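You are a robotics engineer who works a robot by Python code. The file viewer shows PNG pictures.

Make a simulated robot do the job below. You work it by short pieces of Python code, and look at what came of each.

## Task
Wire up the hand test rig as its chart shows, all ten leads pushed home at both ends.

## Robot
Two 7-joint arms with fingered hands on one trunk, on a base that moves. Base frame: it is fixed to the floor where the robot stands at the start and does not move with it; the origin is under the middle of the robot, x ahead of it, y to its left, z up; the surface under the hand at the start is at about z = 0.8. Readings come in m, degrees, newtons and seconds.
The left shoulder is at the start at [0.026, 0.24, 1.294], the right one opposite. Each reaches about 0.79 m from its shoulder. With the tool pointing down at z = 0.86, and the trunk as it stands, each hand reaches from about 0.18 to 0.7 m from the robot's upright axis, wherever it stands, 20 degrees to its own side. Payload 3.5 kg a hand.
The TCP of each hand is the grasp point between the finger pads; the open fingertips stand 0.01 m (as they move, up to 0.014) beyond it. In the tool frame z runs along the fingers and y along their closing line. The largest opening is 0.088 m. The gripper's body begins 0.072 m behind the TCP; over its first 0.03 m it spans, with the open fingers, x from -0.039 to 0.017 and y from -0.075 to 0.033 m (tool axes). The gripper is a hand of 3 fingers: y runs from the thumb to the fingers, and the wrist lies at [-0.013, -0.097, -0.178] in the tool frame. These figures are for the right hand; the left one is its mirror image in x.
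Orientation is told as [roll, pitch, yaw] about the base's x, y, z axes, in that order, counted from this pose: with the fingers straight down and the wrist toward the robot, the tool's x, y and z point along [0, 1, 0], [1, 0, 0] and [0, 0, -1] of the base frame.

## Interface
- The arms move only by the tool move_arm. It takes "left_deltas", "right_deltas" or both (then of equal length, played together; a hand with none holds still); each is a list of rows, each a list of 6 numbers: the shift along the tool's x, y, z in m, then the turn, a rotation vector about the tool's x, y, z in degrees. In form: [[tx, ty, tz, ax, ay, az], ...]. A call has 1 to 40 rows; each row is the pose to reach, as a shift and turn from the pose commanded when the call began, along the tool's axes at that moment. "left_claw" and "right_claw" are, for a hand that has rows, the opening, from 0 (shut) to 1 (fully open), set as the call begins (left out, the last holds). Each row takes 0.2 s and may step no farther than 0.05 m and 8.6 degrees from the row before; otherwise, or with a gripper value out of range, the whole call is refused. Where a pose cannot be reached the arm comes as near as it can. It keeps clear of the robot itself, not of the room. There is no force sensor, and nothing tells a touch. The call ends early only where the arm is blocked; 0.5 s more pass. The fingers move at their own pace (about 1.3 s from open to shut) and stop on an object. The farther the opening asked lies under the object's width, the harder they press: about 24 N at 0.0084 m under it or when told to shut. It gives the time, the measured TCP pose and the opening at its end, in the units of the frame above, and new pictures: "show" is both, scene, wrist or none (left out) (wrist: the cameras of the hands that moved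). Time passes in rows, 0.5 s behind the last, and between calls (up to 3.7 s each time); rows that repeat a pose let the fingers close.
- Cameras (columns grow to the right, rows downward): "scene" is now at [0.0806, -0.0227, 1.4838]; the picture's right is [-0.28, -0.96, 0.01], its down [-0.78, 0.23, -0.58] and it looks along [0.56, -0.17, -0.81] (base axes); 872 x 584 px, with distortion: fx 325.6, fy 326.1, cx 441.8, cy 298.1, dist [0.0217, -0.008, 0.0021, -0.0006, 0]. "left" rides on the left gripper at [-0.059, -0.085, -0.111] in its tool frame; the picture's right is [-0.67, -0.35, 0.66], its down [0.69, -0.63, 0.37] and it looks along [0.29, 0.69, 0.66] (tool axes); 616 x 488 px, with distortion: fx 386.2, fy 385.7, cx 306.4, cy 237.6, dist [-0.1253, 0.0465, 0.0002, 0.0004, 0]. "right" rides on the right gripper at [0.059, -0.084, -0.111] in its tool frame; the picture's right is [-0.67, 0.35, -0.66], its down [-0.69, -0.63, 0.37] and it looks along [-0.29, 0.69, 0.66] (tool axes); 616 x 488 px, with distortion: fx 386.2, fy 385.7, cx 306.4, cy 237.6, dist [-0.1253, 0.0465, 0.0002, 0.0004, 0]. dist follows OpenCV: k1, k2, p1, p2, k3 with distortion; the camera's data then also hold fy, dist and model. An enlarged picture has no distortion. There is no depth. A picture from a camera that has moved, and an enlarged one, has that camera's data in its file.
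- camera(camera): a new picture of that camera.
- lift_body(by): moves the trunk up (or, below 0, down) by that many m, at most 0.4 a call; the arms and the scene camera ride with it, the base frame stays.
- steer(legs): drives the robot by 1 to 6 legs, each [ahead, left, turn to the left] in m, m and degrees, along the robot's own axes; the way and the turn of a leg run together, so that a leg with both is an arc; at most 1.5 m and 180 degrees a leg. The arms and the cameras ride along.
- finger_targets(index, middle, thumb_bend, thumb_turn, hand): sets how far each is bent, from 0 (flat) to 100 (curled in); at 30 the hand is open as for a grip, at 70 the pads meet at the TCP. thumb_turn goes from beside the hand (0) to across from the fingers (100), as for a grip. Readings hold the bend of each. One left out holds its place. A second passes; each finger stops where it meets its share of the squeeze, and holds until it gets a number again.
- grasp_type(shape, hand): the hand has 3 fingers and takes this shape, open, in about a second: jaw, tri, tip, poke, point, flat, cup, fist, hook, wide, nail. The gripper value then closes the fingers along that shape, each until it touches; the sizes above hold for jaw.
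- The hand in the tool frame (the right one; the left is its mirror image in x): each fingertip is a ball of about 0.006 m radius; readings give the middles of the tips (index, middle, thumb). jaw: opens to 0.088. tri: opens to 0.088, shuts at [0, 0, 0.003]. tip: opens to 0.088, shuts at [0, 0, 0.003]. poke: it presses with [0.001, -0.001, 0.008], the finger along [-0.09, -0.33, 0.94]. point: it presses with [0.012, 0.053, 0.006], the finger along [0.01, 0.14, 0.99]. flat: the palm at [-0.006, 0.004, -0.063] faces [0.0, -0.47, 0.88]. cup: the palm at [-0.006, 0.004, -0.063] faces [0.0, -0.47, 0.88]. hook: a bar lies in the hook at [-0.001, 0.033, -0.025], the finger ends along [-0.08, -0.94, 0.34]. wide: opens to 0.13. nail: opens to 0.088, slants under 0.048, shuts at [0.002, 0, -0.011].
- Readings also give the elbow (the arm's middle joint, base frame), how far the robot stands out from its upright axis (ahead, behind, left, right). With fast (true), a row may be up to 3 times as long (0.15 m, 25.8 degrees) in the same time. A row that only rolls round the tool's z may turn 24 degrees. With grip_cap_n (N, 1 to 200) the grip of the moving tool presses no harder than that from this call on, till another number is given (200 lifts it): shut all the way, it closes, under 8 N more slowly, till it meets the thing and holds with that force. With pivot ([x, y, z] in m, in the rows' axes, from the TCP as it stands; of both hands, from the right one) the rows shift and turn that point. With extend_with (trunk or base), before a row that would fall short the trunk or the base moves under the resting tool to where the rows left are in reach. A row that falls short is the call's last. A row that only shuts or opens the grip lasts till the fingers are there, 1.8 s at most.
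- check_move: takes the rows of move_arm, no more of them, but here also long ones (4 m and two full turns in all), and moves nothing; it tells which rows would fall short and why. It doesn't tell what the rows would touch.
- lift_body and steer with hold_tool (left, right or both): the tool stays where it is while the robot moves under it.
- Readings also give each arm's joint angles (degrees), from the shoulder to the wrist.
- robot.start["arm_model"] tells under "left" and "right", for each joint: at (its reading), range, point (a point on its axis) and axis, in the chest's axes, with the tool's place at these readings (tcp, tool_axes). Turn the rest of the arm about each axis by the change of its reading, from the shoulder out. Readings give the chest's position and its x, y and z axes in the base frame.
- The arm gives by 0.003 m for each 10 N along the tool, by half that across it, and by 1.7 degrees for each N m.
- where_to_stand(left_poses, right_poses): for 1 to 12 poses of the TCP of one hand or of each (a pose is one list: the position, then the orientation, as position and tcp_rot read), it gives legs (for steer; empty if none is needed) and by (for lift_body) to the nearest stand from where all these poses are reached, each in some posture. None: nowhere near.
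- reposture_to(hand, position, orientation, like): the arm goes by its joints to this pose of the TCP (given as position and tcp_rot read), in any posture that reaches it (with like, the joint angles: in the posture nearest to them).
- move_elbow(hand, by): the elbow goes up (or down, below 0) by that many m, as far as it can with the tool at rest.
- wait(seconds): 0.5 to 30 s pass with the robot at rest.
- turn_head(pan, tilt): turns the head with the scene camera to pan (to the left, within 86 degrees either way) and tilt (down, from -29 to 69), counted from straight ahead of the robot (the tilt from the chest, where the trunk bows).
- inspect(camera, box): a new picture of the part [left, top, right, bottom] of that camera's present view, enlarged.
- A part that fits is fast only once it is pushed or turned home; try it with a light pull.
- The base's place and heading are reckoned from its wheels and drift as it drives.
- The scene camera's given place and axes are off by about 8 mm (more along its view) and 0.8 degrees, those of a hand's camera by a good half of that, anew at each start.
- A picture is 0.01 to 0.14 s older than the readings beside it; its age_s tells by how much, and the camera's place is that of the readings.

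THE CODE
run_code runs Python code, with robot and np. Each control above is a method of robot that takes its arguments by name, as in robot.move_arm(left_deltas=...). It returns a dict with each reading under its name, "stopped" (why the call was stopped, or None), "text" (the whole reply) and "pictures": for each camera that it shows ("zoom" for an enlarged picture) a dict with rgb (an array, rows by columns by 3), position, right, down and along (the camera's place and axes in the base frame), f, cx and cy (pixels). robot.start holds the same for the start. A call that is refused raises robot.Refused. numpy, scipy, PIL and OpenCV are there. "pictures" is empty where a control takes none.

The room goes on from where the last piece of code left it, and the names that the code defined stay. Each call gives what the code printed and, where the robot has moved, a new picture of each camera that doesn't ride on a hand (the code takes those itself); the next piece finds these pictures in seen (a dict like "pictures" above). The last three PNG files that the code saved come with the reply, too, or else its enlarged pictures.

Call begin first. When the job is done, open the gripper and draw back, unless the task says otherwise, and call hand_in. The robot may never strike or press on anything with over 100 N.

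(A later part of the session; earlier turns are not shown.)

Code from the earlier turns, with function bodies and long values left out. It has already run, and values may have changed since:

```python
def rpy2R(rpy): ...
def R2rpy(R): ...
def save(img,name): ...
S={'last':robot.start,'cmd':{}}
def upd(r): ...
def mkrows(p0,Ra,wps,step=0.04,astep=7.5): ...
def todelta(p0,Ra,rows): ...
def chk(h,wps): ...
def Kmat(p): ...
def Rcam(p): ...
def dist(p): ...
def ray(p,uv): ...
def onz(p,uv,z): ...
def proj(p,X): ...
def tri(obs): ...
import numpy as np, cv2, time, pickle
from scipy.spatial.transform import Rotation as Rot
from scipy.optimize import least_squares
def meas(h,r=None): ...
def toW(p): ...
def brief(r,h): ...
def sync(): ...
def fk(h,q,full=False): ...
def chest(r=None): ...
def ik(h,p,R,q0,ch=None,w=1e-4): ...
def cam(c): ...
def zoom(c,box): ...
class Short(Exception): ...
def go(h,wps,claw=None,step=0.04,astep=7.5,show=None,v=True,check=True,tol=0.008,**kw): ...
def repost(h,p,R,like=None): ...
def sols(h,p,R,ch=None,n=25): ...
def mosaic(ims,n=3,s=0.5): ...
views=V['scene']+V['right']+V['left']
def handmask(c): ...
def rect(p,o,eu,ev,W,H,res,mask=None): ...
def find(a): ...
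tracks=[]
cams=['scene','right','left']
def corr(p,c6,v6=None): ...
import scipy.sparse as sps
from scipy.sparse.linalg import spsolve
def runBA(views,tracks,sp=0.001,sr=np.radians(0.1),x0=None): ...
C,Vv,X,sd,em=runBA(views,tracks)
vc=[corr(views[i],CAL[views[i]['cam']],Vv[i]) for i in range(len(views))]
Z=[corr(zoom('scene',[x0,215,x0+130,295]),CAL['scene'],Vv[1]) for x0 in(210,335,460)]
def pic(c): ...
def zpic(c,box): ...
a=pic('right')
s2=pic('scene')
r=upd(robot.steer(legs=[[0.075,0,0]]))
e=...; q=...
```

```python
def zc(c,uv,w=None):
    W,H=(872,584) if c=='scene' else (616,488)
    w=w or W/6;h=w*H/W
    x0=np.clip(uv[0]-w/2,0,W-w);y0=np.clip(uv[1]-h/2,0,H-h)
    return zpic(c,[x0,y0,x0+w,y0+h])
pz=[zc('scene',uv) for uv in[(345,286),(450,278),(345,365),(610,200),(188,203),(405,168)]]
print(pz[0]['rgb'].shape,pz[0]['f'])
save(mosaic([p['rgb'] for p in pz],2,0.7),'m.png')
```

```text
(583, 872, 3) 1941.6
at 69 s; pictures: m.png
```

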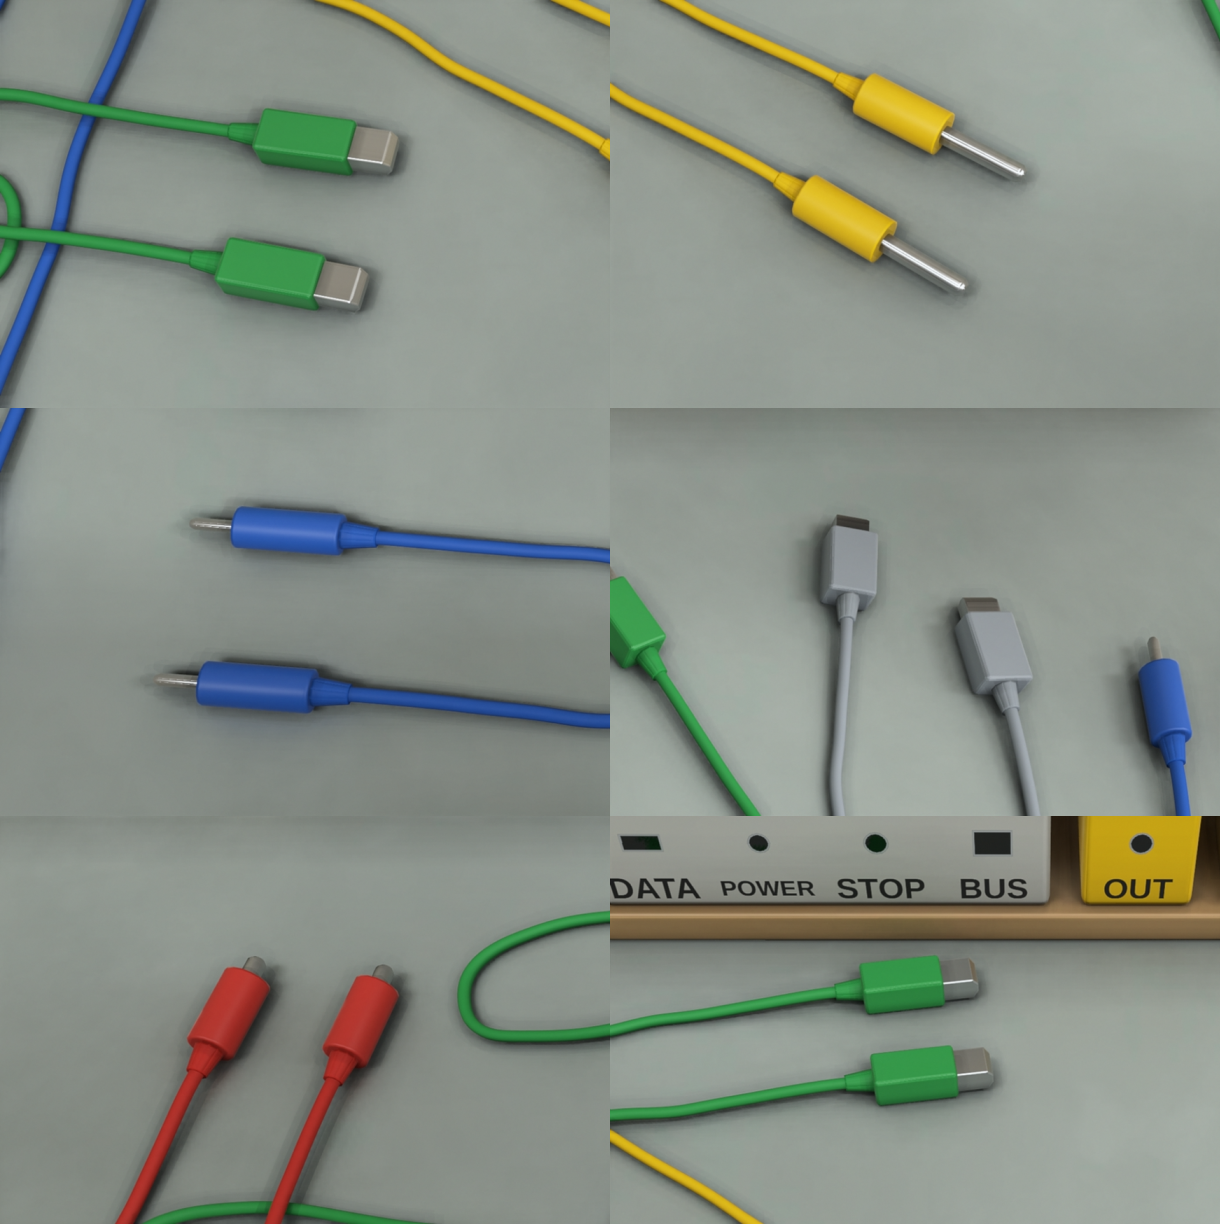

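```python
src=r'''
# rig frame G: x into the face (face at x=0), y left, z up.  TG=(x0,y0,yaw) of G in W
RES=0.0002;RY0=0.60;RZ0=0.90;RWd=5100;RHt=450
BOX=[(0.5645,0.5255,0.8735),(0.511,0.472,0.8735),(0.457,0.418,0.8735),(0.402,0.238,0.880),(0.223,0.183,0.894),(0.169,0.002,0.880),(-0.011,-0.052,0.879),(-0.066,-0.147,0.876),(-0.162,-0.243,0.876),(-0.258,-0.339,0.876),(-0.355,-0.394,0.876)]
def Rz(a): return Rot.from_euler('z',a,degrees=True).as_matrix()
def G2W(p,R=None):
    t=S['TG'];q=Rz(t[2])@np.array(p,float)+[t[0],t[1],0]
    return q if R is None else (q,Rz(t[2])@R)
def W2G(p,R=None):
    t=S['TG'];q=Rz(-t[2])@(np.array(p,float)-[t[0],t[1],0])
    return q if R is None else (q,Rz(-t[2])@R)
def toG(p):
    q=dict(p);q['position'],R=W2G(p['position'],Rcam(p));q['right'],q['down'],q['along']=R.T
    if 'tcp' in p: q['tcp']=W2G(*p['tcp'])
    return q
def facerect(p,y0=RY0,W=RWd,z0=RZ0,H=RHt,res=RES):
    return rect(p,[0,y0,z0],[0,-1,0],[0,0,-1],W,H,res)
def gray(im): return cv2.GaussianBlur(cv2.cvtColor(im,cv2.COLOR_RGB2GRAY).astype(np.float32),(0,0),1.5)
def setref(im):
    global REF,REFG,PATCH
    REF=im;REFG=gray(im);m=np.zeros(REFG.shape,np.uint8)
    for a,b,t in BOX: m[int((RZ0-t)/RES)+24:int((RZ0-0.8145)/RES)-24,int((RY0-a)/RES)+26:int((RY0-b)/RES)-26]=255
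    ev=cv2.cornerMinEigenVal(REFG,31,3);ev[m==0]=0;PATCH=[]
    th=np.percentile(ev[m>0],99)*0.01
    while ev.max()>th:
        v,u=np.unravel_index(ev.argmax(),ev.shape);PATCH.append((u,v));cv2.circle(ev,(int(u),int(v)),26,0,-1)
def fmatch(p,srch=12,yr=(0.6,-0.42),th=0.88,hs=22):
    u0=max(0,int((RY0-yr[0])/RES)-90);u1=min(RWd,int((RY0-yr[1])/RES)+90);pad=srch+2
    im,m,mx,my=facerect(p,RY0-(u0-pad)*RES,u1-u0+2*pad,RZ0+pad*RES,RHt+2*pad);g=gray(im);out=[]
    for u,v in PATCH:
        if u-hs<u0 or u+hs>=u1 or v-hs<0 or v+hs>=RHt: continue
        a,b=u-u0+pad,v+pad
        if m[b-hs:b+hs+1,a-hs:a+hs+1].min()==0: continue
        c=cv2.matchTemplate(g[b-hs-srch:b+hs+srch+1,a-hs-srch:a+hs+srch+1],REFG[v-hs:v+hs+1,u-hs:u+hs+1],cv2.TM_CCOEFF_NORMED)
        j,i=np.unravel_index(c.argmax(),c.shape)
        if c[j,i]<th or min(i,j)==0 or max(i,j)==2*srch: continue
        dx=0.5*(c[j,i-1]-c[j,i+1])/(c[j,i-1]-2*c[j,i]+c[j,i+1]);dy=0.5*(c[j-1,i]-c[j+1,i])/(c[j-1,i]-2*c[j,i]+c[j+1,i])
        du,dv=i-srch+dx,j-srch+dy
        Xr=np.array([0,RY0-u*RES,RZ0-v*RES]);Xo=Xr+[0,-du*RES,-dv*RES]
        out.append((Xr,proj(p,Xo)[0],np.array([-du*RES,-dv*RES])))
    return out
def mvpose(p,d):
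    q=dict(p);R=Rot.from_rotvec(d[3:]).as_matrix()@Rcam(p);q['position']=p['position']+d[:3];q['right'],q['down'],q['along']=R.T
    return q
def fsolve(ps,ms,sp=0.0015,sr=0.003):
    # one common small rigid correction for views that share a camera centre
    def f(d):
        o=[]
        for p,m in zip(ps,ms):
            if not m: continue
            q=mvpose(p,d)
            for Xr,uv,_ in m: pass
            Xr=np.array([a[0] for a in m]);uv=np.array([a[1] for a in m])
            e=(proj(q,Xr)-uv)/p['f']*np.linalg.norm(Xr-p['position'],axis=1)[:,None]/0.00012
            n=np.linalg.norm(e,axis=1,keepdims=True)+1e-9
            o.append((e*np.sqrt(2*np.log1p(n*n/2))/n).ravel())
        return np.r_[np.concatenate(o),d[:3]/sp,d[3:]/sr]
    s=least_squares(f,np.zeros(6),x_scale=1e-3)
    return s.x,np.median(abs(s.fun[:-6]))*0.12
def flock(p,yr=(0.6,-0.42),srch=30,sp=0.0015,sr=0.003,v=False):
    m=fmatch(p,srch,yr)
    if len(m)<4: 
        if v: print('flock: few',len(m))
        q=dict(p);q['nlock']=0;return q
    D=np.array([a[2] for a in m]);k=np.argmax([(np.linalg.norm(D-d,axis=1)<0.0008).sum() for d in D]);sh=np.median(D[np.linalg.norm(D-D[k],axis=1)<0.0008],0)
    q=mvpose(p,np.r_[0,-sh,0,0,0]);m=fmatch(q,8,yr)
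    if len(m)<4: q=dict(p);q['nlock']=0;return q
    d,e=fsolve([q],[m],sp,sr);q=mvpose(q,d);q['nlock']=len(m);q['dlock']=q['position']-p['position']
    if v: print('flock',p['cam'],len(m),'shift',np.round(sh*1000,2),'dpos',np.round(q['dlock']*1000,2),'drot',np.round(np.degrees(d[3:]),2),'res mm %.2f'%e)
    return q
'''
open('/workdir/h4.py','w').write(src);exec(src)
S['TG']=np.array([0.7278,0,1.066])
ref=np.zeros((RHt,RWd,3),np.uint8)
for z,(ya,yb) in zip(Z,[(0.6,0.279),(0.279,-0.059),(-0.059,-0.42)]):
    im=facerect(toG(z))[0];a_,b_=int((RY0-ya)/RES),int(round((RY0-yb)/RES));ref[:,a_:b_]=im[:,a_:b_]
setref(ref);print(len(PATCH))
Z2=[toG(zc('scene',(u,112),160)) for u in(95,215,335,455,575,660)]
for z in Z2: q=flock(z,v=True,srch=45)
```

```text
646
flock scene 89 shift [-1.08  3.04] dpos [-3.42 -0.65 -0.7 ] drot [-0.04 -0.   -0.1 ] res mm 0.03
flock scene 131 shift [-0.45  3.21] dpos [-2.2   0.07 -0.57] drot [-0.05  0.09 -0.11] res mm 0.05
flock scene 149 shift [0.26 3.31] dpos [-1.81  0.14 -0.76] drot [-0.03  0.1  -0.1 ] res mm 0.02
flock scene 156 shift [0.99 3.43] dpos [-0.5  -0.82 -0.61] drot [ 0.04  0.19 -0.03] res mm 0.03
flock scene 181 shift [1.69 3.6 ] dpos [-1.64 -1.14 -0.82] drot [0.07 0.11 0.02] res mm 0.03
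flock scene 123 shift [2.18 3.65] dpos [-2.21 -1.18 -0.89] drot [0.08 0.06 0.03] res mm 0.03
at 69 s; pictures: 150_zoom.png, 151_zoom.png, 152_zoom.png
```

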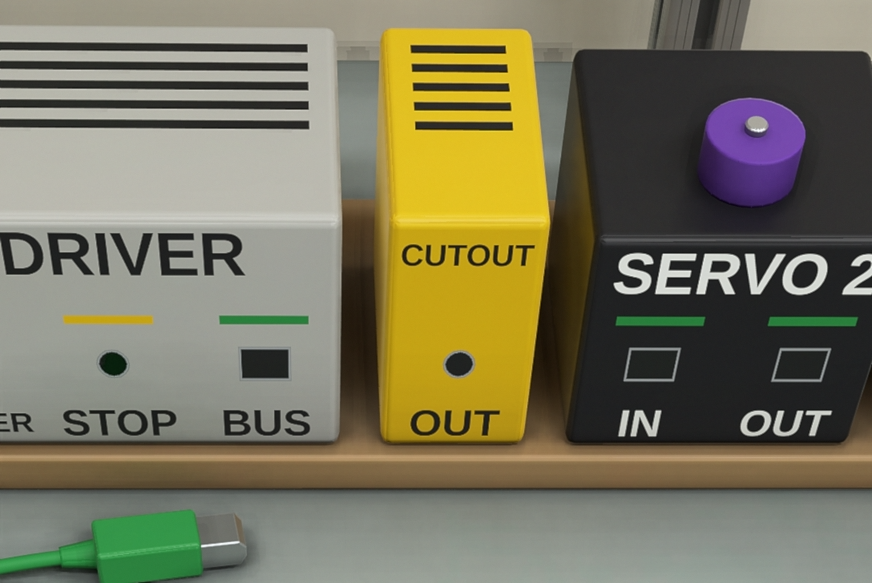

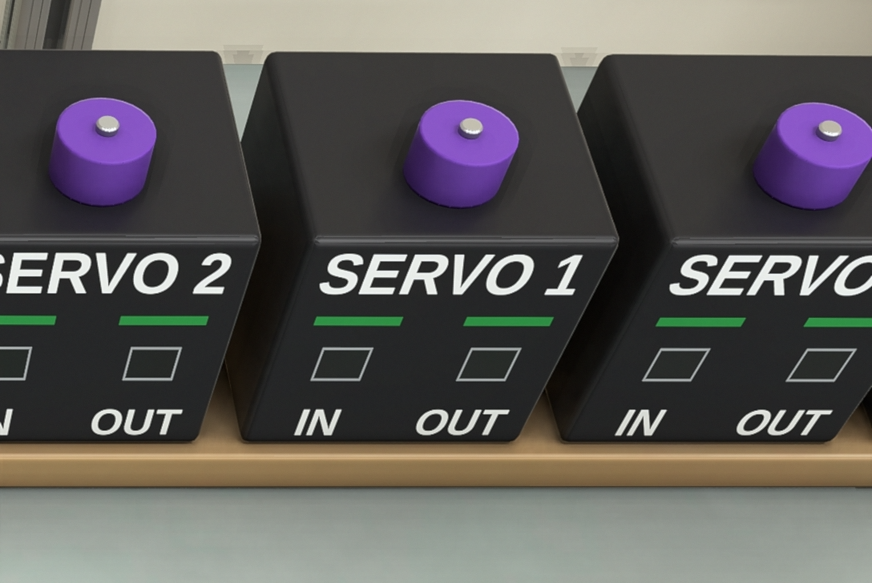

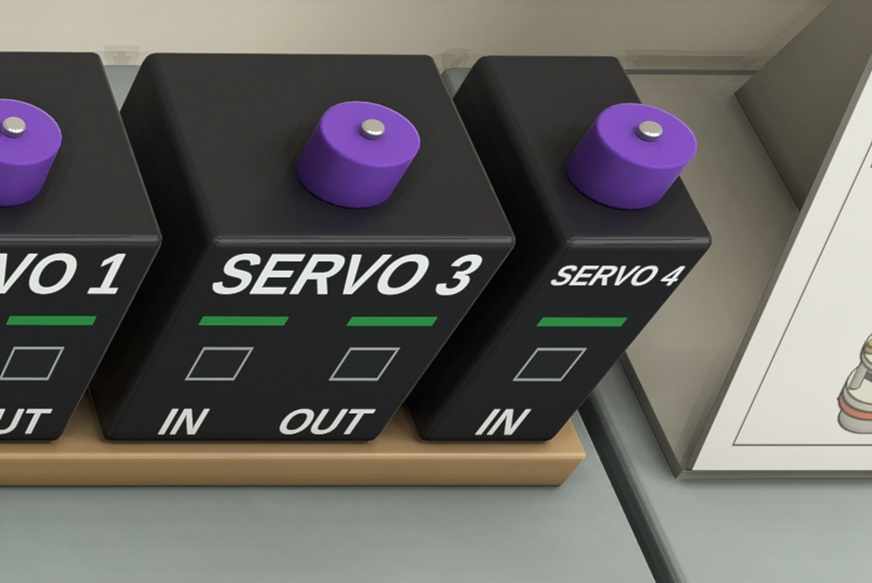

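```python
ms=[fmatch(z,45) for z in Z2]
Z3=[mvpose(z,np.array([-0.002,0,-0.001,0,0.002,-0.001])) for z in Z2]
d,e=fsolve(Z3,ms,0.005,0.01);print(d,e)
Z3=[mvpose(z,d) for z in Z3]
acc=np.zeros((RHt,RWd,3));ws=np.zeros((RHt,RWd))
for z in Z3:
    im,m,mx,my=facerect(z);w=np.clip(np.minimum(mx,871-mx)-10,0,None)**4*(m>0);acc+=im*w[...,None];ws+=w
ref2=(acc/np.maximum(ws,1e-9)[...,None]).astype(np.uint8)
SY=dict(T_OUT=0.5459,I_OUT=0.4919,P_OUT=0.4376,R_PALM=0.3835,R_THUMB=0.3413,R_INDEX=0.2993,R_DATA=0.2574,SUP=0.2032,D_DATA=0.1491,D_POW=0.1069,D_STOP=0.0648,D_BUS=0.0226,CUT=-0.0316,S2I=-0.0856,S2O=-0.1277,S1I=-0.182,S1O=-0.2242,S3I=-0.2783,S3O=-0.3206,S4I=-0.3749)
g=gray(ref2);res_={};tiles=[]
for k,y in SY.items():
    u,v=int(round((RY0-y)/RES)),int(round((RZ0-0.8397)/RES))
    t=g[v-32:v+33,u-42:u+43];big=g[v-42:v+43,u-52:u+53]
    c=cv2.matchTemplate(big,np.ascontiguousarray(t[::-1,::-1]),cv2.TM_CCOEFF_NORMED);j,i=np.unravel_index(c.argmax(),c.shape)
    dx=0.5*(c[j,i-1]-c[j,i+1])/(c[j,i-1]-2*c[j,i]+c[j,i+1]);dy=0.5*(c[j-1,i]-c[j+1,i])/(c[j-1,i]-2*c[j,i]+c[j+1,i])
    res_[k]=(RY0-(u+(i-10+dx)/2)*RES,RZ0-(v+(j-10+dy)/2)*RES);tiles.append(cv2.resize(ref2[v-40:v+40,u-50:u+50],None,fx=2,fy=2,interpolation=cv2.INTER_CUBIC))
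ys=np.array([a[0] for a in res_.values()]);zs_=np.array([a[1] for a in res_.values()])
print(np.round(-np.diff(ys)*1000,2),np.round(zs_*1000,2))
nom=np.r_[0,np.cumsum(np.where(-np.diff(ys)>0.048,0.054,0.042))];pf=np.polyfit(nom,ys,1);print(pf,np.round((ys-np.polyval(pf,nom))*1000,2))
save(mosaic(tiles,5,1),'m.png')
```

```text
[ 0.0009 -0.0007 -0.      0.0005  0.0002  0.0006] 0.043866149854560325
[54.09 54.1  54.12 42.13 42.1  42.13 54.13 54.23 42.08 42.16 42.14 54.19 54.21 42.17 54.22 42.18 54.24 42.19 54.26] [839.91 839.88 839.85 839.84 839.85 839.82 839.81 839.81 839.76 839.72 839.69 839.75 839.72 839.71 839.71 839.68 839.67 839.65 839.63 839.6 ]
[-1.0034  0.5465] [-0.24 -0.15 -0.07 -0.    0.01  0.05  0.06  0.12  0.07  0.14  0.12  0.12  0.11  0.08  0.05  0.01 -0.03 -0.09 -0.14 -0.22]
at 69 s; pictures: m.png
```

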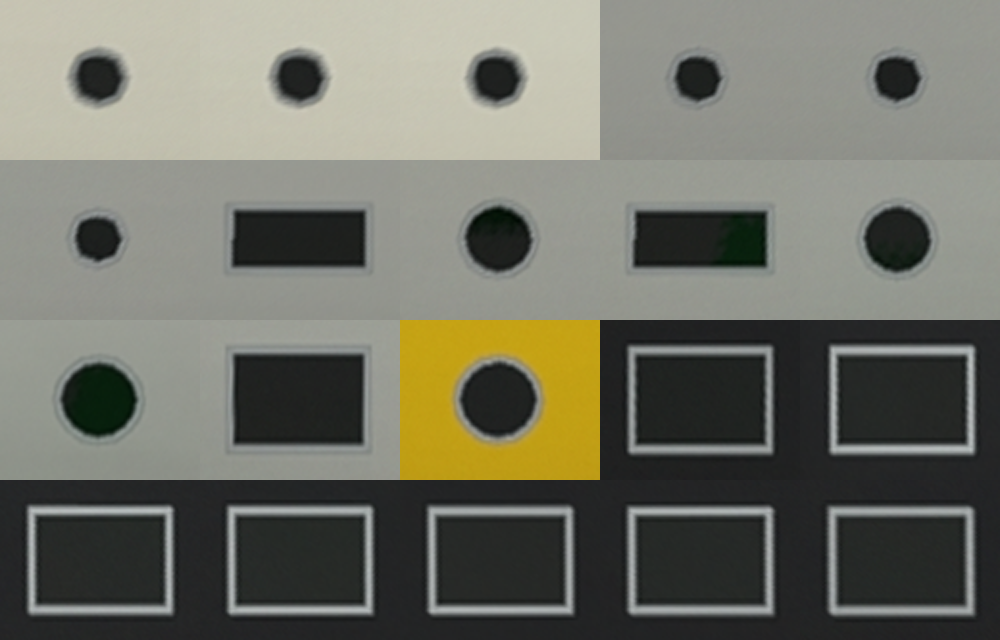

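```python
yn=0.5445-nom;SZ=0.8398
SOCK={k:float(y) for k,y in zip(SY,yn)}
pq=np.polyfit(yn,ys,2);pz_=np.polyfit(yn,zs_,1)
U,Vg=np.meshgrid(np.arange(RWd),np.arange(RHt));Yn=RY0-U*RES;Zn=RZ0-Vg*RES
mx=((RY0-np.polyval(pq,Yn))/RES).astype(np.float32);my=((RZ0-(np.polyval(pz_,Yn)+(Zn-SZ)*1.0034))/RES).astype(np.float32)
ref3=cv2.remap(ref2,mx,my,cv2.INTER_CUBIC);setref(ref3);print(len(PATCH))
BOX=[(np.polyval(np.polyfit(ys,yn,1),a),np.polyval(np.polyfit(ys,yn,1),b),t) for a,b,t in BOX]
# calibration using face points (known) + free tracks
S['TG']=np.array([0.7278,0,1.066])
FM=[]
for i,v in enumerate(vc):
    p=toG(v);m=fmatch(p,14,th=0.85) if v['cam']!='scene' else []
    if v['cam']!='scene':
        hm=handmask(v['cam']);m=[a for a in m if hm[int(np.clip(a[1][1],0,487)),int(np.clip(a[1][0],0,615))]]
    FM.append(m)
print([len(m) for m in FM])
tr2=[(t[0],X[j],t[2]) for j,t in enumerate(tracks) if em[j]<0.8]
def runBA2(views,tracks,FM,C0,sp=0.0007,sr=np.radians(0.07)):
    nv=len(views);oi=[i for t in tracks for i,_ in t[2]];oj=[j for j,t in enumerate(tracks) for _ in t[2]];uvs=[uv for t in tracks for _,uv in t[2]]
    n1=len(oi);FX=np.array([a[0] for m in FM for a in m])
    oi+=[i for i,m in enumerate(FM) for a in m];uvs+=[a[1] for m in FM for a in m];oi=np.array(oi);oj=np.array(oj)
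    xn=np.array([cv2.undistortPointsIter(np.array([[uv]],float),Kmat(views[i]),dist(views[i]),None,None,(3,50,1e-9))[0,0] for i,uv in zip(oi,uvs)])
    fs=np.array([views[i]['f'] for i in oi]);ci=np.array([cams.index(v['cam']) for v in views]);no=len(oi)
    def res(C,Vv,X,T):
        q=[corr(views[i],C[ci[i]],Vv[i]) for i in range(nv)]
        P=np.array([a['position'] for a in q]);R=np.array([[a['right'],a['down'],a['along']] for a in q])
        XX=np.vstack([X[oj],FX@Rot.from_euler('z',T[3]).as_matrix().T+T[:3]])
        Xc=np.einsum('nij,nj->ni',R[oi],XX-P[oi])
        return (Xc[:,:2]/Xc[:,2:]-xn)*fs[:,None]/0.4
    C=C0.copy();Vv=np.zeros((nv,6));X=np.array([t[1] for t in tracks]);T=np.array([0.7278,0,0,np.radians(1.066)]);n=18+6*nv+3*len(X)+4
    pw=np.r_[np.tile(1/np.array([.006]*3+[.012]*3),3),np.tile(1/np.array([sp]*3+[sr]*3),nv),np.full(3*len(X)+4,1.0)];X0=X.copy();T0=T.copy()
    for it in range(15):
        e=res(C,Vv,X,T);k2=max(2,50*0.5**it);w=1/np.sqrt(1+(e**2).sum(1)/k2)
        I=[];Jc=[];D=[];h=1e-6
        for k in range(6):
            d=np.eye(6)[k]*h
            L=[(res(C+d,Vv,X,T),6*ci[oi]+k),(res(C,Vv+d,X,T),18+6*oi+k)]
            if k<3: L.append((res(C,Vv,X+d[:3],T),18+6*nv+3*np.r_[oj,np.zeros(no-n1,int)]+k))
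            if k<4: L.append((res(C,Vv,X,T+d[:4]),np.full(no,n-4+k)))
            for de,col in L: I.append(np.arange(2*no));Jc.append(np.repeat(col,2));D.append(((de-e)/h*w[:,None]).ravel())
        Jm=sps.csr_matrix((np.concatenate(D),(np.concatenate(I),np.concatenate(Jc))),shape=(2*no,n))
        H=(Jm.T@Jm+sps.diags(pw**2)).tocsc();xx=np.r_[C.ravel(),Vv.ravel(),(X-X0).ravel(),T-T0]
        d=spsolve(H,-Jm.T@(e*w[:,None]).ravel()-pw**2*xx)
        C=C+d[:18].reshape(3,6);Vv=Vv+d[18:18+6*nv].reshape(nv,6);X=X+d[18+6*nv:-4].reshape(-1,3);T=T+d[-4:]
    cov=np.array([spsolve(H,np.eye(n,1,-k).ravel())[k] for k in range(18)])
    print('median px',np.median(np.linalg.norm(res(C,Vv,X,T),axis=1))*0.4)
    return C,Vv,X,T,np.sqrt(cov).reshape(3,6)
C2,Vv2,X2,T2,sd=runBA2(views,tr2,FM,C)
print(np.round(C2*u_ ,2) if 0 else np.round(C2*np.array([1000]*3+[57.3]*3),2));print(np.round(sd*np.array([1000]*3+[57.3]*3),2));print(T2,np.degrees(T2[3]),np.round(Vv2.std(0)*np.array([1000]*3+[57.3]*3),2))
```

```text
651
[0, 0, 55, 105, 102, 80, 131, 178, 82, 16, 60, 109, 67, 130, 168, 153, 242, 264, 112, 10, 150]
median px 0.16304699667736533
[[-6.99  1.33  6.44 -0.01  1.46  0.02]
 [ 0.64 -1.66 -6.95  0.03  0.25  0.74]
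 [-1.19 -1.46  3.35  0.17 -0.06 -0.2 ]]
[[1.74 2.37 1.06 0.16 0.11 0.07]
 [0.6  0.51 0.58 0.05 0.04 0.04]
 [0.59 0.48 0.59 0.05 0.04 0.04]]
[0.727  0.0011 0.0008 0.0166] 0.9522022068225768 [0.55 0.57 0.52 0.04 0.05 0.06]
at 69 s; pictures: none, as the robot has not moved
```

```python
CAL={c:C2[i].copy() for i,c in enumerate(cams)}
src=r'''
def G2W(p,R=None):
    t=S['TG'];q=Rz(t[3])@np.array(p,float)+t[:3]
    return q if R is None else (q,Rz(t[3])@R)
def W2G(p,R=None):
    t=S['TG'];q=Rz(-t[3])@(np.array(p,float)-t[:3])
    return q if R is None else (q,Rz(-t[3])@R)
# plug frame: origin centre of body's front face, +x to the tip. dims (m): L,W,H body; Lt,Wt,Ht tip
DIM={'green':[0.028,0.015,0.012,0.012,0.012,0.008],'gray':[0.028,0.016,0.010,0.012,0.012,0.0045],'blue':[0.028,0.012,0.012,0.012,0.0035,0.0035],
     'red':[0.028,0.014,0.014,0.010,0.0055,0.0055],'yellow':[0.028,0.015,0.015,0.028,0.00635,0.00635]}
ROUND=('blue','red','yellow')
_a=np.linspace(0,2*np.pi,32,endpoint=False);_ring=np.c_[np.zeros(32),np.cos(_a),np.sin(_a)]
_sg=np.array([[a,b,c] for a in(-1,1) for b in(-1,1) for c in(-1,1)],float)
_oc=np.array([[1,0,0],[0,1,0],[0,0,1],[.707,.707,0],[.707,0,.707],[0,.707,.707],[.577,.577,.577]])
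def parts(k,d):
    L,W,H,Lt,Wt,Ht=d;rr=0.001;ex=np.array([1.,0,0])
    if k in ROUND:
        b=np.vstack([_ring*(W/2-rr*(1-c))+ex*x for x,c in((0,0),(-rr*.293,.707),(-rr,1),(-L+rr,1),(-L+rr*.293,.707),(-L,0))])
        t=np.vstack([_ring*Wt/2,_ring*Wt/2+ex*(Lt-0.0015),_ring*(Wt/2-0.001)+ex*Lt])
    else:
        b=np.vstack([s*(np.array([L,W,H])/2-rr+rr*_oc) for s in _sg])-ex*L/2
        q=_sg[4:]*[0,1,1];t=np.vstack([q*[0,Wt/2,Ht/2],q*[0,Wt/2,Ht/2]+ex*(Lt-0.0015),q*[0,Wt/2-.001,Ht/2-.001]+ex*Lt])
    r=np.vstack([_ring*0.0038-ex*L,_ring*0.0026-ex*(L+0.010)])
    return b,r,t
def pin(p,X):
    Xc=(np.atleast_2d(X)-p['position'])@np.array([p['right'],p['down'],p['along']]).T
    return Xc[:,:2]/Xc[:,2:]*p['f']+[p['cx'],p['cy']]
def chroma(im,k):
    f=im.astype(np.float32);R,G,B=f[...,0],f[...,1],f[...,2]
    s={'green':lambda:G-np.maximum(R,B),'blue':lambda:B-np.maximum(R,G),'red':lambda:R-np.maximum(G,B),'yellow':lambda:np.minimum(R,G)-B,'gray':lambda:B-G}[k]()
    return s,s/(f.sum(2)+30)
CTH={'green':0.11,'blue':0.10,'red':0.15,'yellow':0.2,'gray':0.0}
def samp(im,P): return cv2.remap(im,P[...,0].astype(np.float32),P[...,1].astype(np.float32),cv2.INTER_LINEAR,borderMode=cv2.BORDER_REPLICATE)
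def hull(uv): return cv2.convexHull(uv.astype(np.float32),returnPoints=False)[:,0]
def inside(P,poly,mg=0):
    poly=poly.astype(np.float32); return np.array([cv2.pointPolygonTest(poly,(float(a),float(b)),True)>-mg for a,b in P])
def contour(p,k,d,o,R,which=0,ds=0.0007):
    ps=parts(k,d);uv=[pin(p,a@R.T+o) for a in ps];hs=[hull(u) for u in uv];sc=p['f']/np.linalg.norm(o-p['position'])
    h=hs[which];U=uv[which][h];cen=U.mean(0);seg=np.roll(U,-1,0)-U;ln=np.linalg.norm(seg,axis=1);cum=np.r_[0,np.cumsum(ln)]
    s=np.arange(0,cum[-1],ds*sc);i=np.clip(np.searchsorted(cum,s,'right')-1,0,len(h)-1);a=(s-cum[i])/np.maximum(ln[i],1e-9)
    P=U[i]+seg[i]*a[:,None];n=np.c_[seg[i,1],-seg[i,0]]/np.maximum(ln[i,None],1e-9);n*=np.sign(((P-cen)*n).sum(1))[:,None]
    front=(R.T@(p['position']-o))[0]>0
    if which==0:
        ok=~inside(P,uv[1][hs[1]],0.0008*sc)
        if front: ok&=~inside(P,uv[2][hs[2]],0.0005*sc)
    else: ok=~inside(P,uv[0][hs[0]],0.0008*sc)
    H_,W_=p['rgb'].shape[:2];ok&=(P[:,0]>8)&(P[:,0]<W_-8)&(P[:,1]>8)&(P[:,1]<H_-8)
    if p.get('occ') is not None: ok&=samp(p['occ'],P[None])[0]==0
    return h[i][ok],h[(i+1)%len(h)][ok],a[ok],P[ok],n[ok],sc
def edges(p,k,P,n,sc,rng,tip=False):
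    r=int(rng*sc)+2;w=max(2,int(0.00035*sc));t=np.arange(-r-2*w,r+2*w+1);Q=P[:,None]+t[None,:,None]*n[:,None]
    if 'ch'+k not in p:
        im=cv2.GaussianBlur(p['rgb'].astype(np.float32),(0,0),1.0);p['ch'+k]=chroma(im,k)+(im,)
    s,c,im=p['ch'+k];ker=np.r_[np.ones(w),0,-np.ones(w)]/w
    from scipy.ndimage import correlate1d
    if tip: g=np.linalg.norm(correlate1d(samp(im,Q),ker,axis=1),axis=2);ok=g>18
    else:
        g=correlate1d(samp(s,Q),ker,axis=1);cc=samp(c,Q);th=p.get('cth',CTH[k])
        ok=(np.roll(cc,2*w,1)>th)&(np.roll(cc,-2*w,1)<th)&(g>(3 if k=='gray' else 8))
    ok&=(g>=np.roll(g,1,1))&(g>=np.roll(g,-1,1))&(abs(t)<=r)
    sco=np.where(ok,g*np.exp(-0.5*(t/(0.7*r))**2),0);j=sco.argmax(1);ii=np.arange(len(P));good=sco[ii,j]>0;j=np.clip(j,1,len(t)-2)
    a,b,c_=g[ii,j-1],g[ii,j],g[ii,j+1];dt=np.clip(0.5*(a-c_)/np.minimum(a-2*b+c_,-1e-6),-.5,.5)
    return P+(t[j]+dt)[:,None]*n,good
def fitplug(ps,k,o,R,sig=(.004,.004,.004,.1,.1,.15),free=False,rngs=(.004,.003,.002,.0012,.0008,.0006),tip=False,v=True):
    # sig: prior in the plug's own axes (m, rad)
    d0=np.array(DIM[k]);x=np.zeros(12);sg=np.r_[sig,[0.003 if free else 1e-6]*3,[0.003 if free and tip else 1e-6]*3]
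    if k in ROUND: sg[3]=1e-4
    def st(x):
        d=d0+x[6:]
        if k in ROUND: d[2]=d[1];d[5]=d[4]
        return o+R@x[:3],R@Rot.from_rotvec(x[3:6]).as_matrix(),d
    for rg in rngs:
        o1,R1,d=st(x);M=[]
        for p in ps:
            p['dbg']=[]
            for wh in((0,2) if tip and rg<0.0013 else(0,)):
                i0,i1,a,P,n,sc=contour(p,k,d,o1,R1,wh)
                if len(P)==0: continue
                E,g=edges(p,k,P,n,sc,rg,wh==2);M.append((p,wh,i0[g],i1[g],a[g,None],E[g],n[g],sc));p['dbg'].append(E[g])
        s0=max(0.00012,rg/6)
        def f(x):
            o1,R1,d=st(x);pp=parts(k,d);out=[]
            for p,wh,i0,i1,a,E,n,sc in M:
                if len(E)==0: continue
                e=((pin(p,(pp[wh][i0]*(1-a)+pp[wh][i1]*a)@R1.T+o1)-E)*n).sum(1)/sc/s0
                out.append(np.sign(e)*np.sqrt(np.log1p(e*e))*0.5)
            return np.r_[np.concatenate(out) if out else [],x/sg]
        s=least_squares(f,x,x_scale=np.r_[[1e-3]*3,[.03]*3,[1e-3]*6],diff_step=None,max_nfev=25);x=s.x
    o1,R1,d=st(x);cov=np.linalg.inv(s.jac.T@s.jac)
    Jt=np.zeros((3,12));Jt[:,:3]=np.eye(3);Jt[1,5]=d[3];Jt[2,4]=-d[3];sd=np.sqrt(np.diag(Jt@cov@Jt.T))
    if v: print('fit',k,'n',[sum(len(e) for e in p['dbg']) for p in ps],'o',np.round(o1,4),'rpy',np.round(Rot.from_matrix(R1).as_euler('xyz',degrees=True),1),'sd tip mm',np.round(sd*1000,2),'med %.2f'%np.median(abs(s.fun[:-12])),('dims '+str(np.round(d*1000,2))) if free else '')
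    return o1,R1,d
def overlay(p,k,o,R,d=None,half=0.032,size=420,extra=None,up=True,cen=None):
    d=DIM[k] if d is None else d;cen=o+R[:,0]*(d[3]-d[0])/2 if cen is None else cen;c=pin(p,cen)[0];sc=p['f']/np.linalg.norm(cen-p['position']);z=size/(2*half*sc)
    A=np.eye(2)*z
    if up and p['cam']!='scene':
        e=pin(p,cen+np.array([0,-0.002,0]))[0]-c;an=np.arctan2(e[1],e[0]);A=z*np.array([[np.cos(an),np.sin(an)],[-np.sin(an),np.cos(an)]])
    M=np.c_[A,size/2-A@c];im=cv2.warpAffine(p['rgb'],M,(size,size),flags=cv2.INTER_CUBIC if z>0.8 else cv2.INTER_LINEAR)
    T=lambda u:u@A.T+M[:,2]
    for j,a in enumerate(parts(k,d)):
        if j==1: continue
        u=T(pin(p,a@R.T+o));cv2.polylines(im,[(u[hull(u)]*16).astype(np.int32)],True,(255,0,255) if j==0 else (255,80,0),1,cv2.LINE_AA,4)
    for E in p.get('dbg',[]):
        for e in T(E): cv2.circle(im,(int(round(e[0])),int(round(e[1]))),1,(255,255,255),-1)
    for X in(extra or []): cv2.polylines(im,[(T(pin(p,X))*16).astype(np.int32)],True,(0,255,255),1,cv2.LINE_AA,4)
    return im
def zat(c,X,half=0.04):
    # enlarged picture about a G point
    p=toG(pic(c));uv=proj(p,X)[0];W,H=(872,584) if c=='scene' else (616,488)
    w=max(W/6,2*half*p['f']/max(0.05,(np.array(X)-p['position'])@p['along'])*W/H)
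    return toG(zc(c,uv,min(w,W)))
'''
open('/workdir/h5.py','w').write(src);exec(src)
S['TG']=np.array([0.727,0.0011,0.0008,0.952])
ps=[toG(zc('scene',(u,112),160)) for u in(95,335,575,660)]
ms=[fmatch(z,45) for z in ps];d,e=fsolve(ps,ms,0.003,0.003);print(d,e)
TZ=0.802
dS=d
pzG=[mvpose(toG(p),d) for p in pz]  # old CAL, only for sizes
def guess(p,k,uv_back,uv_front):
    a=onz(p,uv_back,TZ+DIM[k][2]/2);b=onz(p,uv_front,TZ+DIM[k][2]/2);return b,Rz(np.degrees(np.arctan2(*(b-a)[1::-1])))
ims=[]
for k,uvb,uvf in[('green',(335,270),(356,271)),('yellow',(438,253),(457,262)),('blue',(354,346),(328,345)),('gray',(630,217),(628,201)),('red',(166,212),(173,194))]:
    s2=mvpose(toG(pic('scene')),dS);o,R=guess(s2,k,uvb,uvf);p=mvpose(zat('scene',o),dS)
    o,R,d=fitplug([p],k,o,R,sig=(.004,.004,1e-4,1e-3,1e-3,.15),free=True,tip=True);ims.append(overlay(p,k,o,R,d,size=380))
save(mosaic(ims,3,1),'m.png')
```

```text
[-0.0005  0.001   0.0008 -0.0003  0.0025 -0.0007] 0.014854421553071569
fit green n [151] o [-0.2316  0.1118  0.808 ] rpy [  0.    0.  -99.7] sd tip mm [0.17 0.12 0.1 ] med 0.08 dims [29.39 14.46 12.02 12.26 12.51  6.05]
fit yellow n [150] o [-0.2172 -0.0204  0.8095] rpy [  -0.     0.  -121.7] sd tip mm [0.1  0.09 0.1 ] med 0.05 dims [30.22 14.55 14.55 28.24  6.38  6.38]
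fit blue n [134] o [-0.3276  0.1376  0.808 ] rpy [ 0.  -0.  84.4] sd tip mm [0.07 0.07 0.1 ] med 0.05 dims [30.45 11.63 11.63 11.38  3.39  3.39]
fit gray n [133] o [-0.1179 -0.2764  0.807 ] rpy [0.  0.  0.4] sd tip mm [0.12 0.09 0.1 ] med 0.14 dims [29.31 16.4   9.75  9.24 12.6   3.36]
fit red n [178] o [-0.0999  0.3792  0.809 ] rpy [ 0.  -0.  -7.9] sd tip mm [0.1  0.11 0.1 ] med 0.07 dims [30.19 12.65 12.65  8.5   5.41  5.41]
at 69 s; pictures: m.png
```

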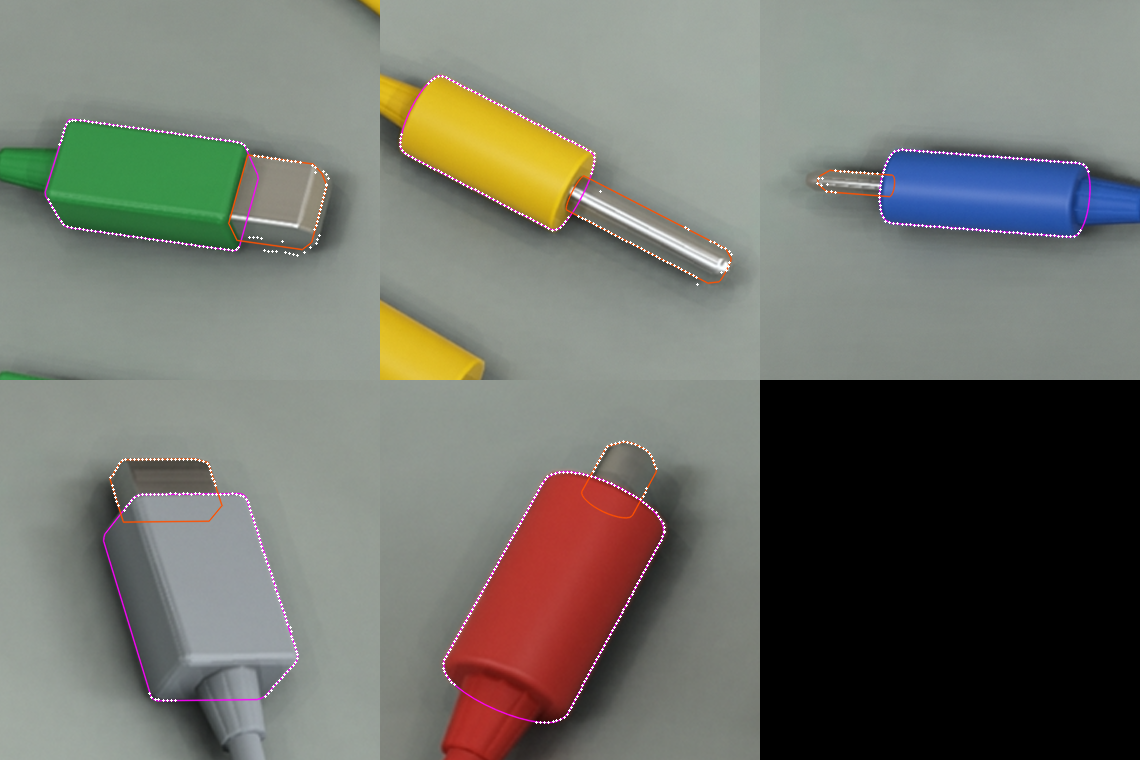

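```python
DIM.update(green=[0.030,0.0145,0.012,0.012,0.012,0.008],yellow=[0.030,0.0144,0.0144,0.029,0.00635,0.00635],blue=[0.030,0.0115,0.0115,0.014,0.0035,0.0035],red=[0.030,0.0125,0.0125,0.0095,0.0055,0.0055],gray=[0.030,0.016,0.010,0.010,0.012,0.0045])
src=r'''
FLIP={'right':np.diag([-1.,1,-1]),'left':np.diag([1.,-1,-1])}
def goG(h,wps,**kw): return go(h,[G2W(w[0],w[1])+tuple(w[2:]) for w in wps],**kw)
def cmdG(h): return W2G(*S['cmd'][h])
def measG(h): return W2G(*meas(h))
def slock(v=False):
    ps=[toG(zc('scene',proj(toG(pic('scene')),[0,y,0.845])[0],300)) for y in(0.35,-0.15)]
    ms=[fmatch(z,45,th=0.85) for z in ps];d,e=fsolve(ps,ms,0.002,0.003);S['dS']=d
    if v: print('slock',[len(m) for m in ms],np.round(d*1000,1),'%.2f'%e)
    return d
def sview(X=None,half=0.04): return mvpose(toG(pic('scene')) if X is None else zat('scene',X,half),S['dS'])
def guess(p,k,uv_back,uv_front):
    a=onz(p,uv_back,TZ+DIM[k][2]/2);b=onz(p,uv_front,TZ+DIM[k][2]/2);return b,Rz(np.degrees(np.arctan2(*(b-a)[1::-1])))
def tips(h):
    return np.array(S['last'][h+'_fingertips'])
'''
open('/workdir/h6.py','w').write(src);exec(src)
slock(True);s2=sview()
k='green';o,R=guess(s2,k,(516,221),(506,201));p=sview(o)
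o,R,d=fitplug([p],k,o,R,sig=(.004,.004,1e-4,1e-3,1e-3,.15))
Rt=R@FLIP['right'];pt=o+R@[-0.02,0,0];print(R2rpy(Rt))
r=goG('right',[(pt+[0,0,0.12],Rt),(pt+[0,0,0.05],Rt)],claw=0.38);print(tips('right'))
slock(True)
pw=zat('right',o);ps_=sview(o);fw=toG(pic('right'));q=flock(fw,v=True)
o1,R1,d=fitplug([pw],k,o,R,sig=(.004,.004,1e-4,1e-3,1e-3,.15))
o2,R2,d=fitplug([pw,ps_],k,o,R,sig=(.004,.004,.004,1e-3,1e-3,.15),free=True)
save(mosaic([overlay(pw,k,o2,R2,d),overlay(ps_,k,o2,R2,d),cv2.resize(fw['rgb'],(420,333))],3,1),'m.png')
```

```text
slock [264, 302] [-0.6  0.9  0.9 -0.3  2.8 -0.7] 0.03
fit green n [128] o [-0.119  -0.0993  0.808 ] rpy [-0.   0.  16.2] sd tip mm [0.09 0.11 0.1 ] med 0.12 
[  0.0019   0.0019 106.1853]
t=72 right p=[ 0.5935 -0.1071  0.8563] rpy=[  0.2   0.1 106.9] w=0.0345 J=[75.3, 51.9, -41.6, 95.1, 136.8, -101.2, -20.6] stop=None elb [ 0.44 -0.4   0.96] err mm [ 2.9 -1.  -2.5]
[[ 0.0047  0.0215  0.0027]
 [-0.0086  0.0233  0.0027]
 [ 0.0002 -0.0235  0.0017]]
slock [262, 188] [-1.8  0.9  1.  -0.3  1.6 -0.7] 0.03
flock right 24 shift [-0.42  1.28] dpos [-1.29  0.31 -0.21] drot [-0.07  0.06 -0.2 ] res mm 0.08
fit green n [95] o [-0.1162 -0.0999  0.808 ] rpy [ 0. -0. 16.] sd tip mm [0.07 0.12 0.1 ] med 0.21 
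fit green n [98, 115] o [-0.1186 -0.0999  0.8069] rpy [-0.   0.  16.1] sd tip mm [0.09 0.07 0.05] med 0.09 dims [27.79 15.76  9.64 12.   12.    8.  ]
at 73 s; pictures: scene, m.png
```

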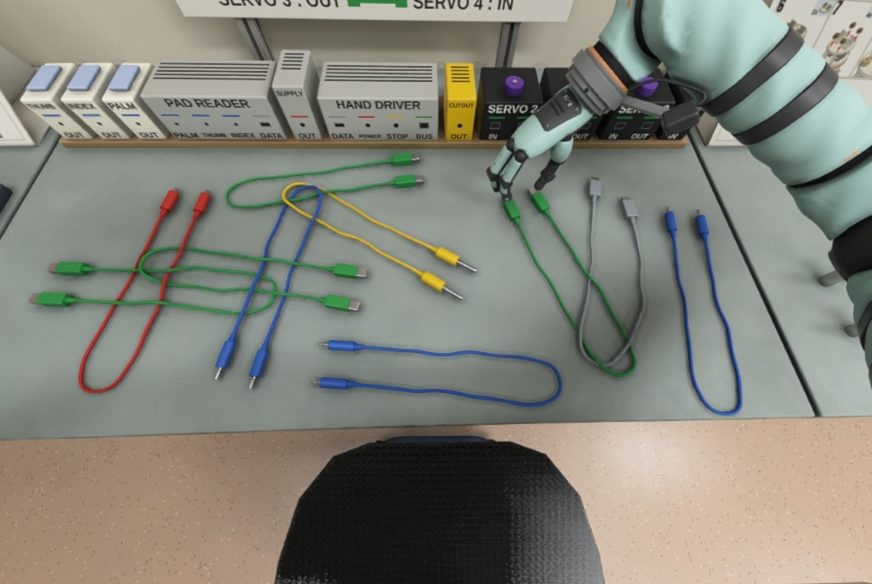

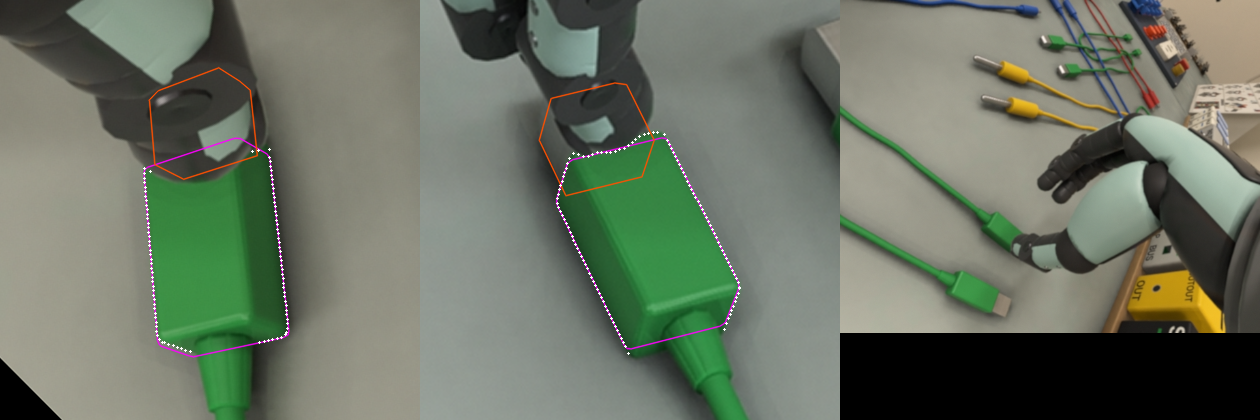

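```python
for i in range(4):
    r=upd(robot.wait(seconds=0.5));print(np.round((meas('right')[0]-S['cmd']['right'][0])*1000,1),r['chest position'])
slock(True);s2=sview()
ob,Rb=guess(s2,k,(546,211),(534,193));pw=zat('right',ob);ps_=sview(ob)
fw=toG(pic('right'));q=flock(fw,v=True)
ob,Rb,d=fitplug([ps_],k,ob,Rb,sig=(.004,.004,1e-4,1e-3,1e-3,.15))
_=fitplug([pw],k,ob,Rb,sig=(.004,.004,1e-4,1e-3,1e-3,.15))
o2,R2,d=fitplug([pw,ps_],k,ob,Rb,sig=(.004,.004,.004,1e-3,1e-3,.15),free=True,tip=True)
save(mosaic([overlay(pw,k,o2,R2,d),overlay(ps_,k,o2,R2,d)],2,1),'m.png')
```

```text
[ 2.9 -0.9 -2.4] [0.1288, -0.0455, 1.0362]
[ 2.9 -0.9 -2.4] [0.1288, -0.0455, 1.0362]
[ 2.9 -0.9 -2.4] [0.1288, -0.0455, 1.0362]
[ 2.8 -0.9 -2.4] [0.1288, -0.0455, 1.0362]
slock [261, 191] [-1.8  0.9  1.  -0.3  1.6 -0.7] 0.03
flock right 23 shift [-0.55  1.03] dpos [-1.39  0.31  0.09] drot [-0.08  0.06 -0.19] res mm 0.08
fit green n [133] o [-0.1056 -0.141   0.808 ] rpy [-0.   0.  22.7] sd tip mm [0.09 0.15 0.1 ] med 0.33 
fit green n [145] o [-0.1035 -0.1419  0.808 ] rpy [-0.   0.  22.5] sd tip mm [0.07 0.07 0.1 ] med 0.23 
fit green n [168, 150] o [-0.104  -0.1417  0.8064] rpy [-0.   0.  22.6] sd tip mm [0.07 0.04 0.04] med 0.15 dims [28.38 14.9  11.16 13.36 11.58  8.25]
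at 75 s; pictures: scene, m.png
```

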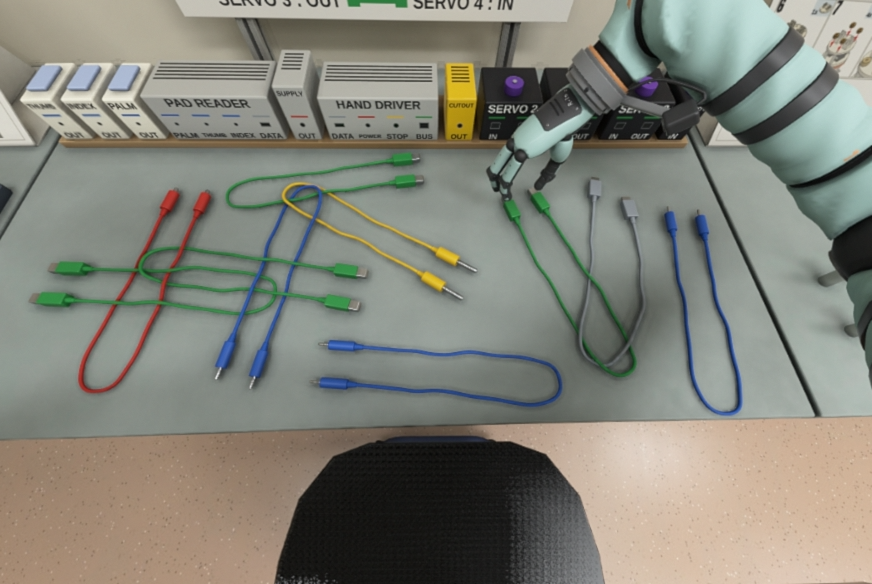

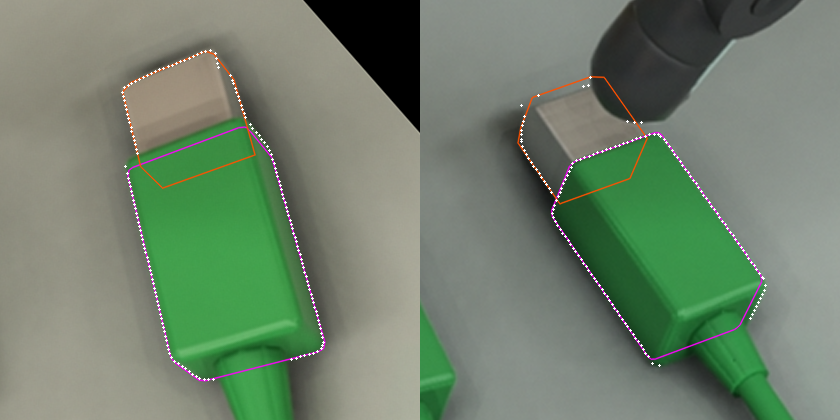

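```python
DIM['green']=[0.030,0.0145,0.0115,0.012,0.012,0.008];TZ=0.801
p=sview(o);o_,R_=np.array([-0.119,-0.0993,0.807]),Rz(16.1)
src=r'''
def servo(h,p,R,n=2,tol=0.001,step=0.02,claw=None,off=None,**kw):
    # go so that the READING shows p (G frame)
    for i in range(n):
        pc,Rc=cmdG(h);pm,Rm=measG(h)
        if i and np.linalg.norm(pm-p)<tol: break
        goG(h,[(np.array(p)+pc-pm,R,step)],v=False,claw=claw,**kw)
    return np.round((measG(h)[0]-p)*1000,1)
def grip(h,claw,n=4,**kw):
    pc,Rc=S['cmd'][h];r=upd(robot.move_arm(**{h+'_deltas':[[0]*6]*n,h+'_claw':float(claw)},**kw))
    if r['stopped']: print(r['stopped'])
    return r
'''
open('/workdir/h7.py','w').write(src);exec(src)
h='right';Rt=R_@FLIP[h];pt=o_+R_@[-0.020,0,0]+[0.0014,-0.0003,0]
print(servo(h,np.r_[pt[:2],0.828],Rt,claw=0.3))
print(servo(h,np.r_[pt[:2],0.8105],Rt,step=0.008),tips(h))
a=zat('right',pt,0.05);b=sview(pt)
r=grip(h,0);print(r['right_gripper_width'],tips(h),r['right_bend'],measG(h)[0])
a2=zat('right',pt,0.05);b2=sview(pt)
save(mosaic([overlay(x_,k,o_,R_,half=0.04,size=400) for x_ in(a,b,a2,b2)],2,1),'m.png')
```

```text
[-2.1  0.5  1.2]
[-1.7 -0.1 -0.8] [[ 0.0052  0.0194  0.0031]
 [-0.009   0.0192  0.0033]
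 [-0.0008 -0.019   0.0033]]
0.008 [[ 0.0052  0.0106  0.0042]
 [-0.0077  0.0122  0.0027]
 [-0.0001 -0.0104  0.0026]] [66.0, 65.0, 65.0, 100.0] [-0.1384 -0.1053  0.8097]
at 79 s; pictures: scene, m.png
```

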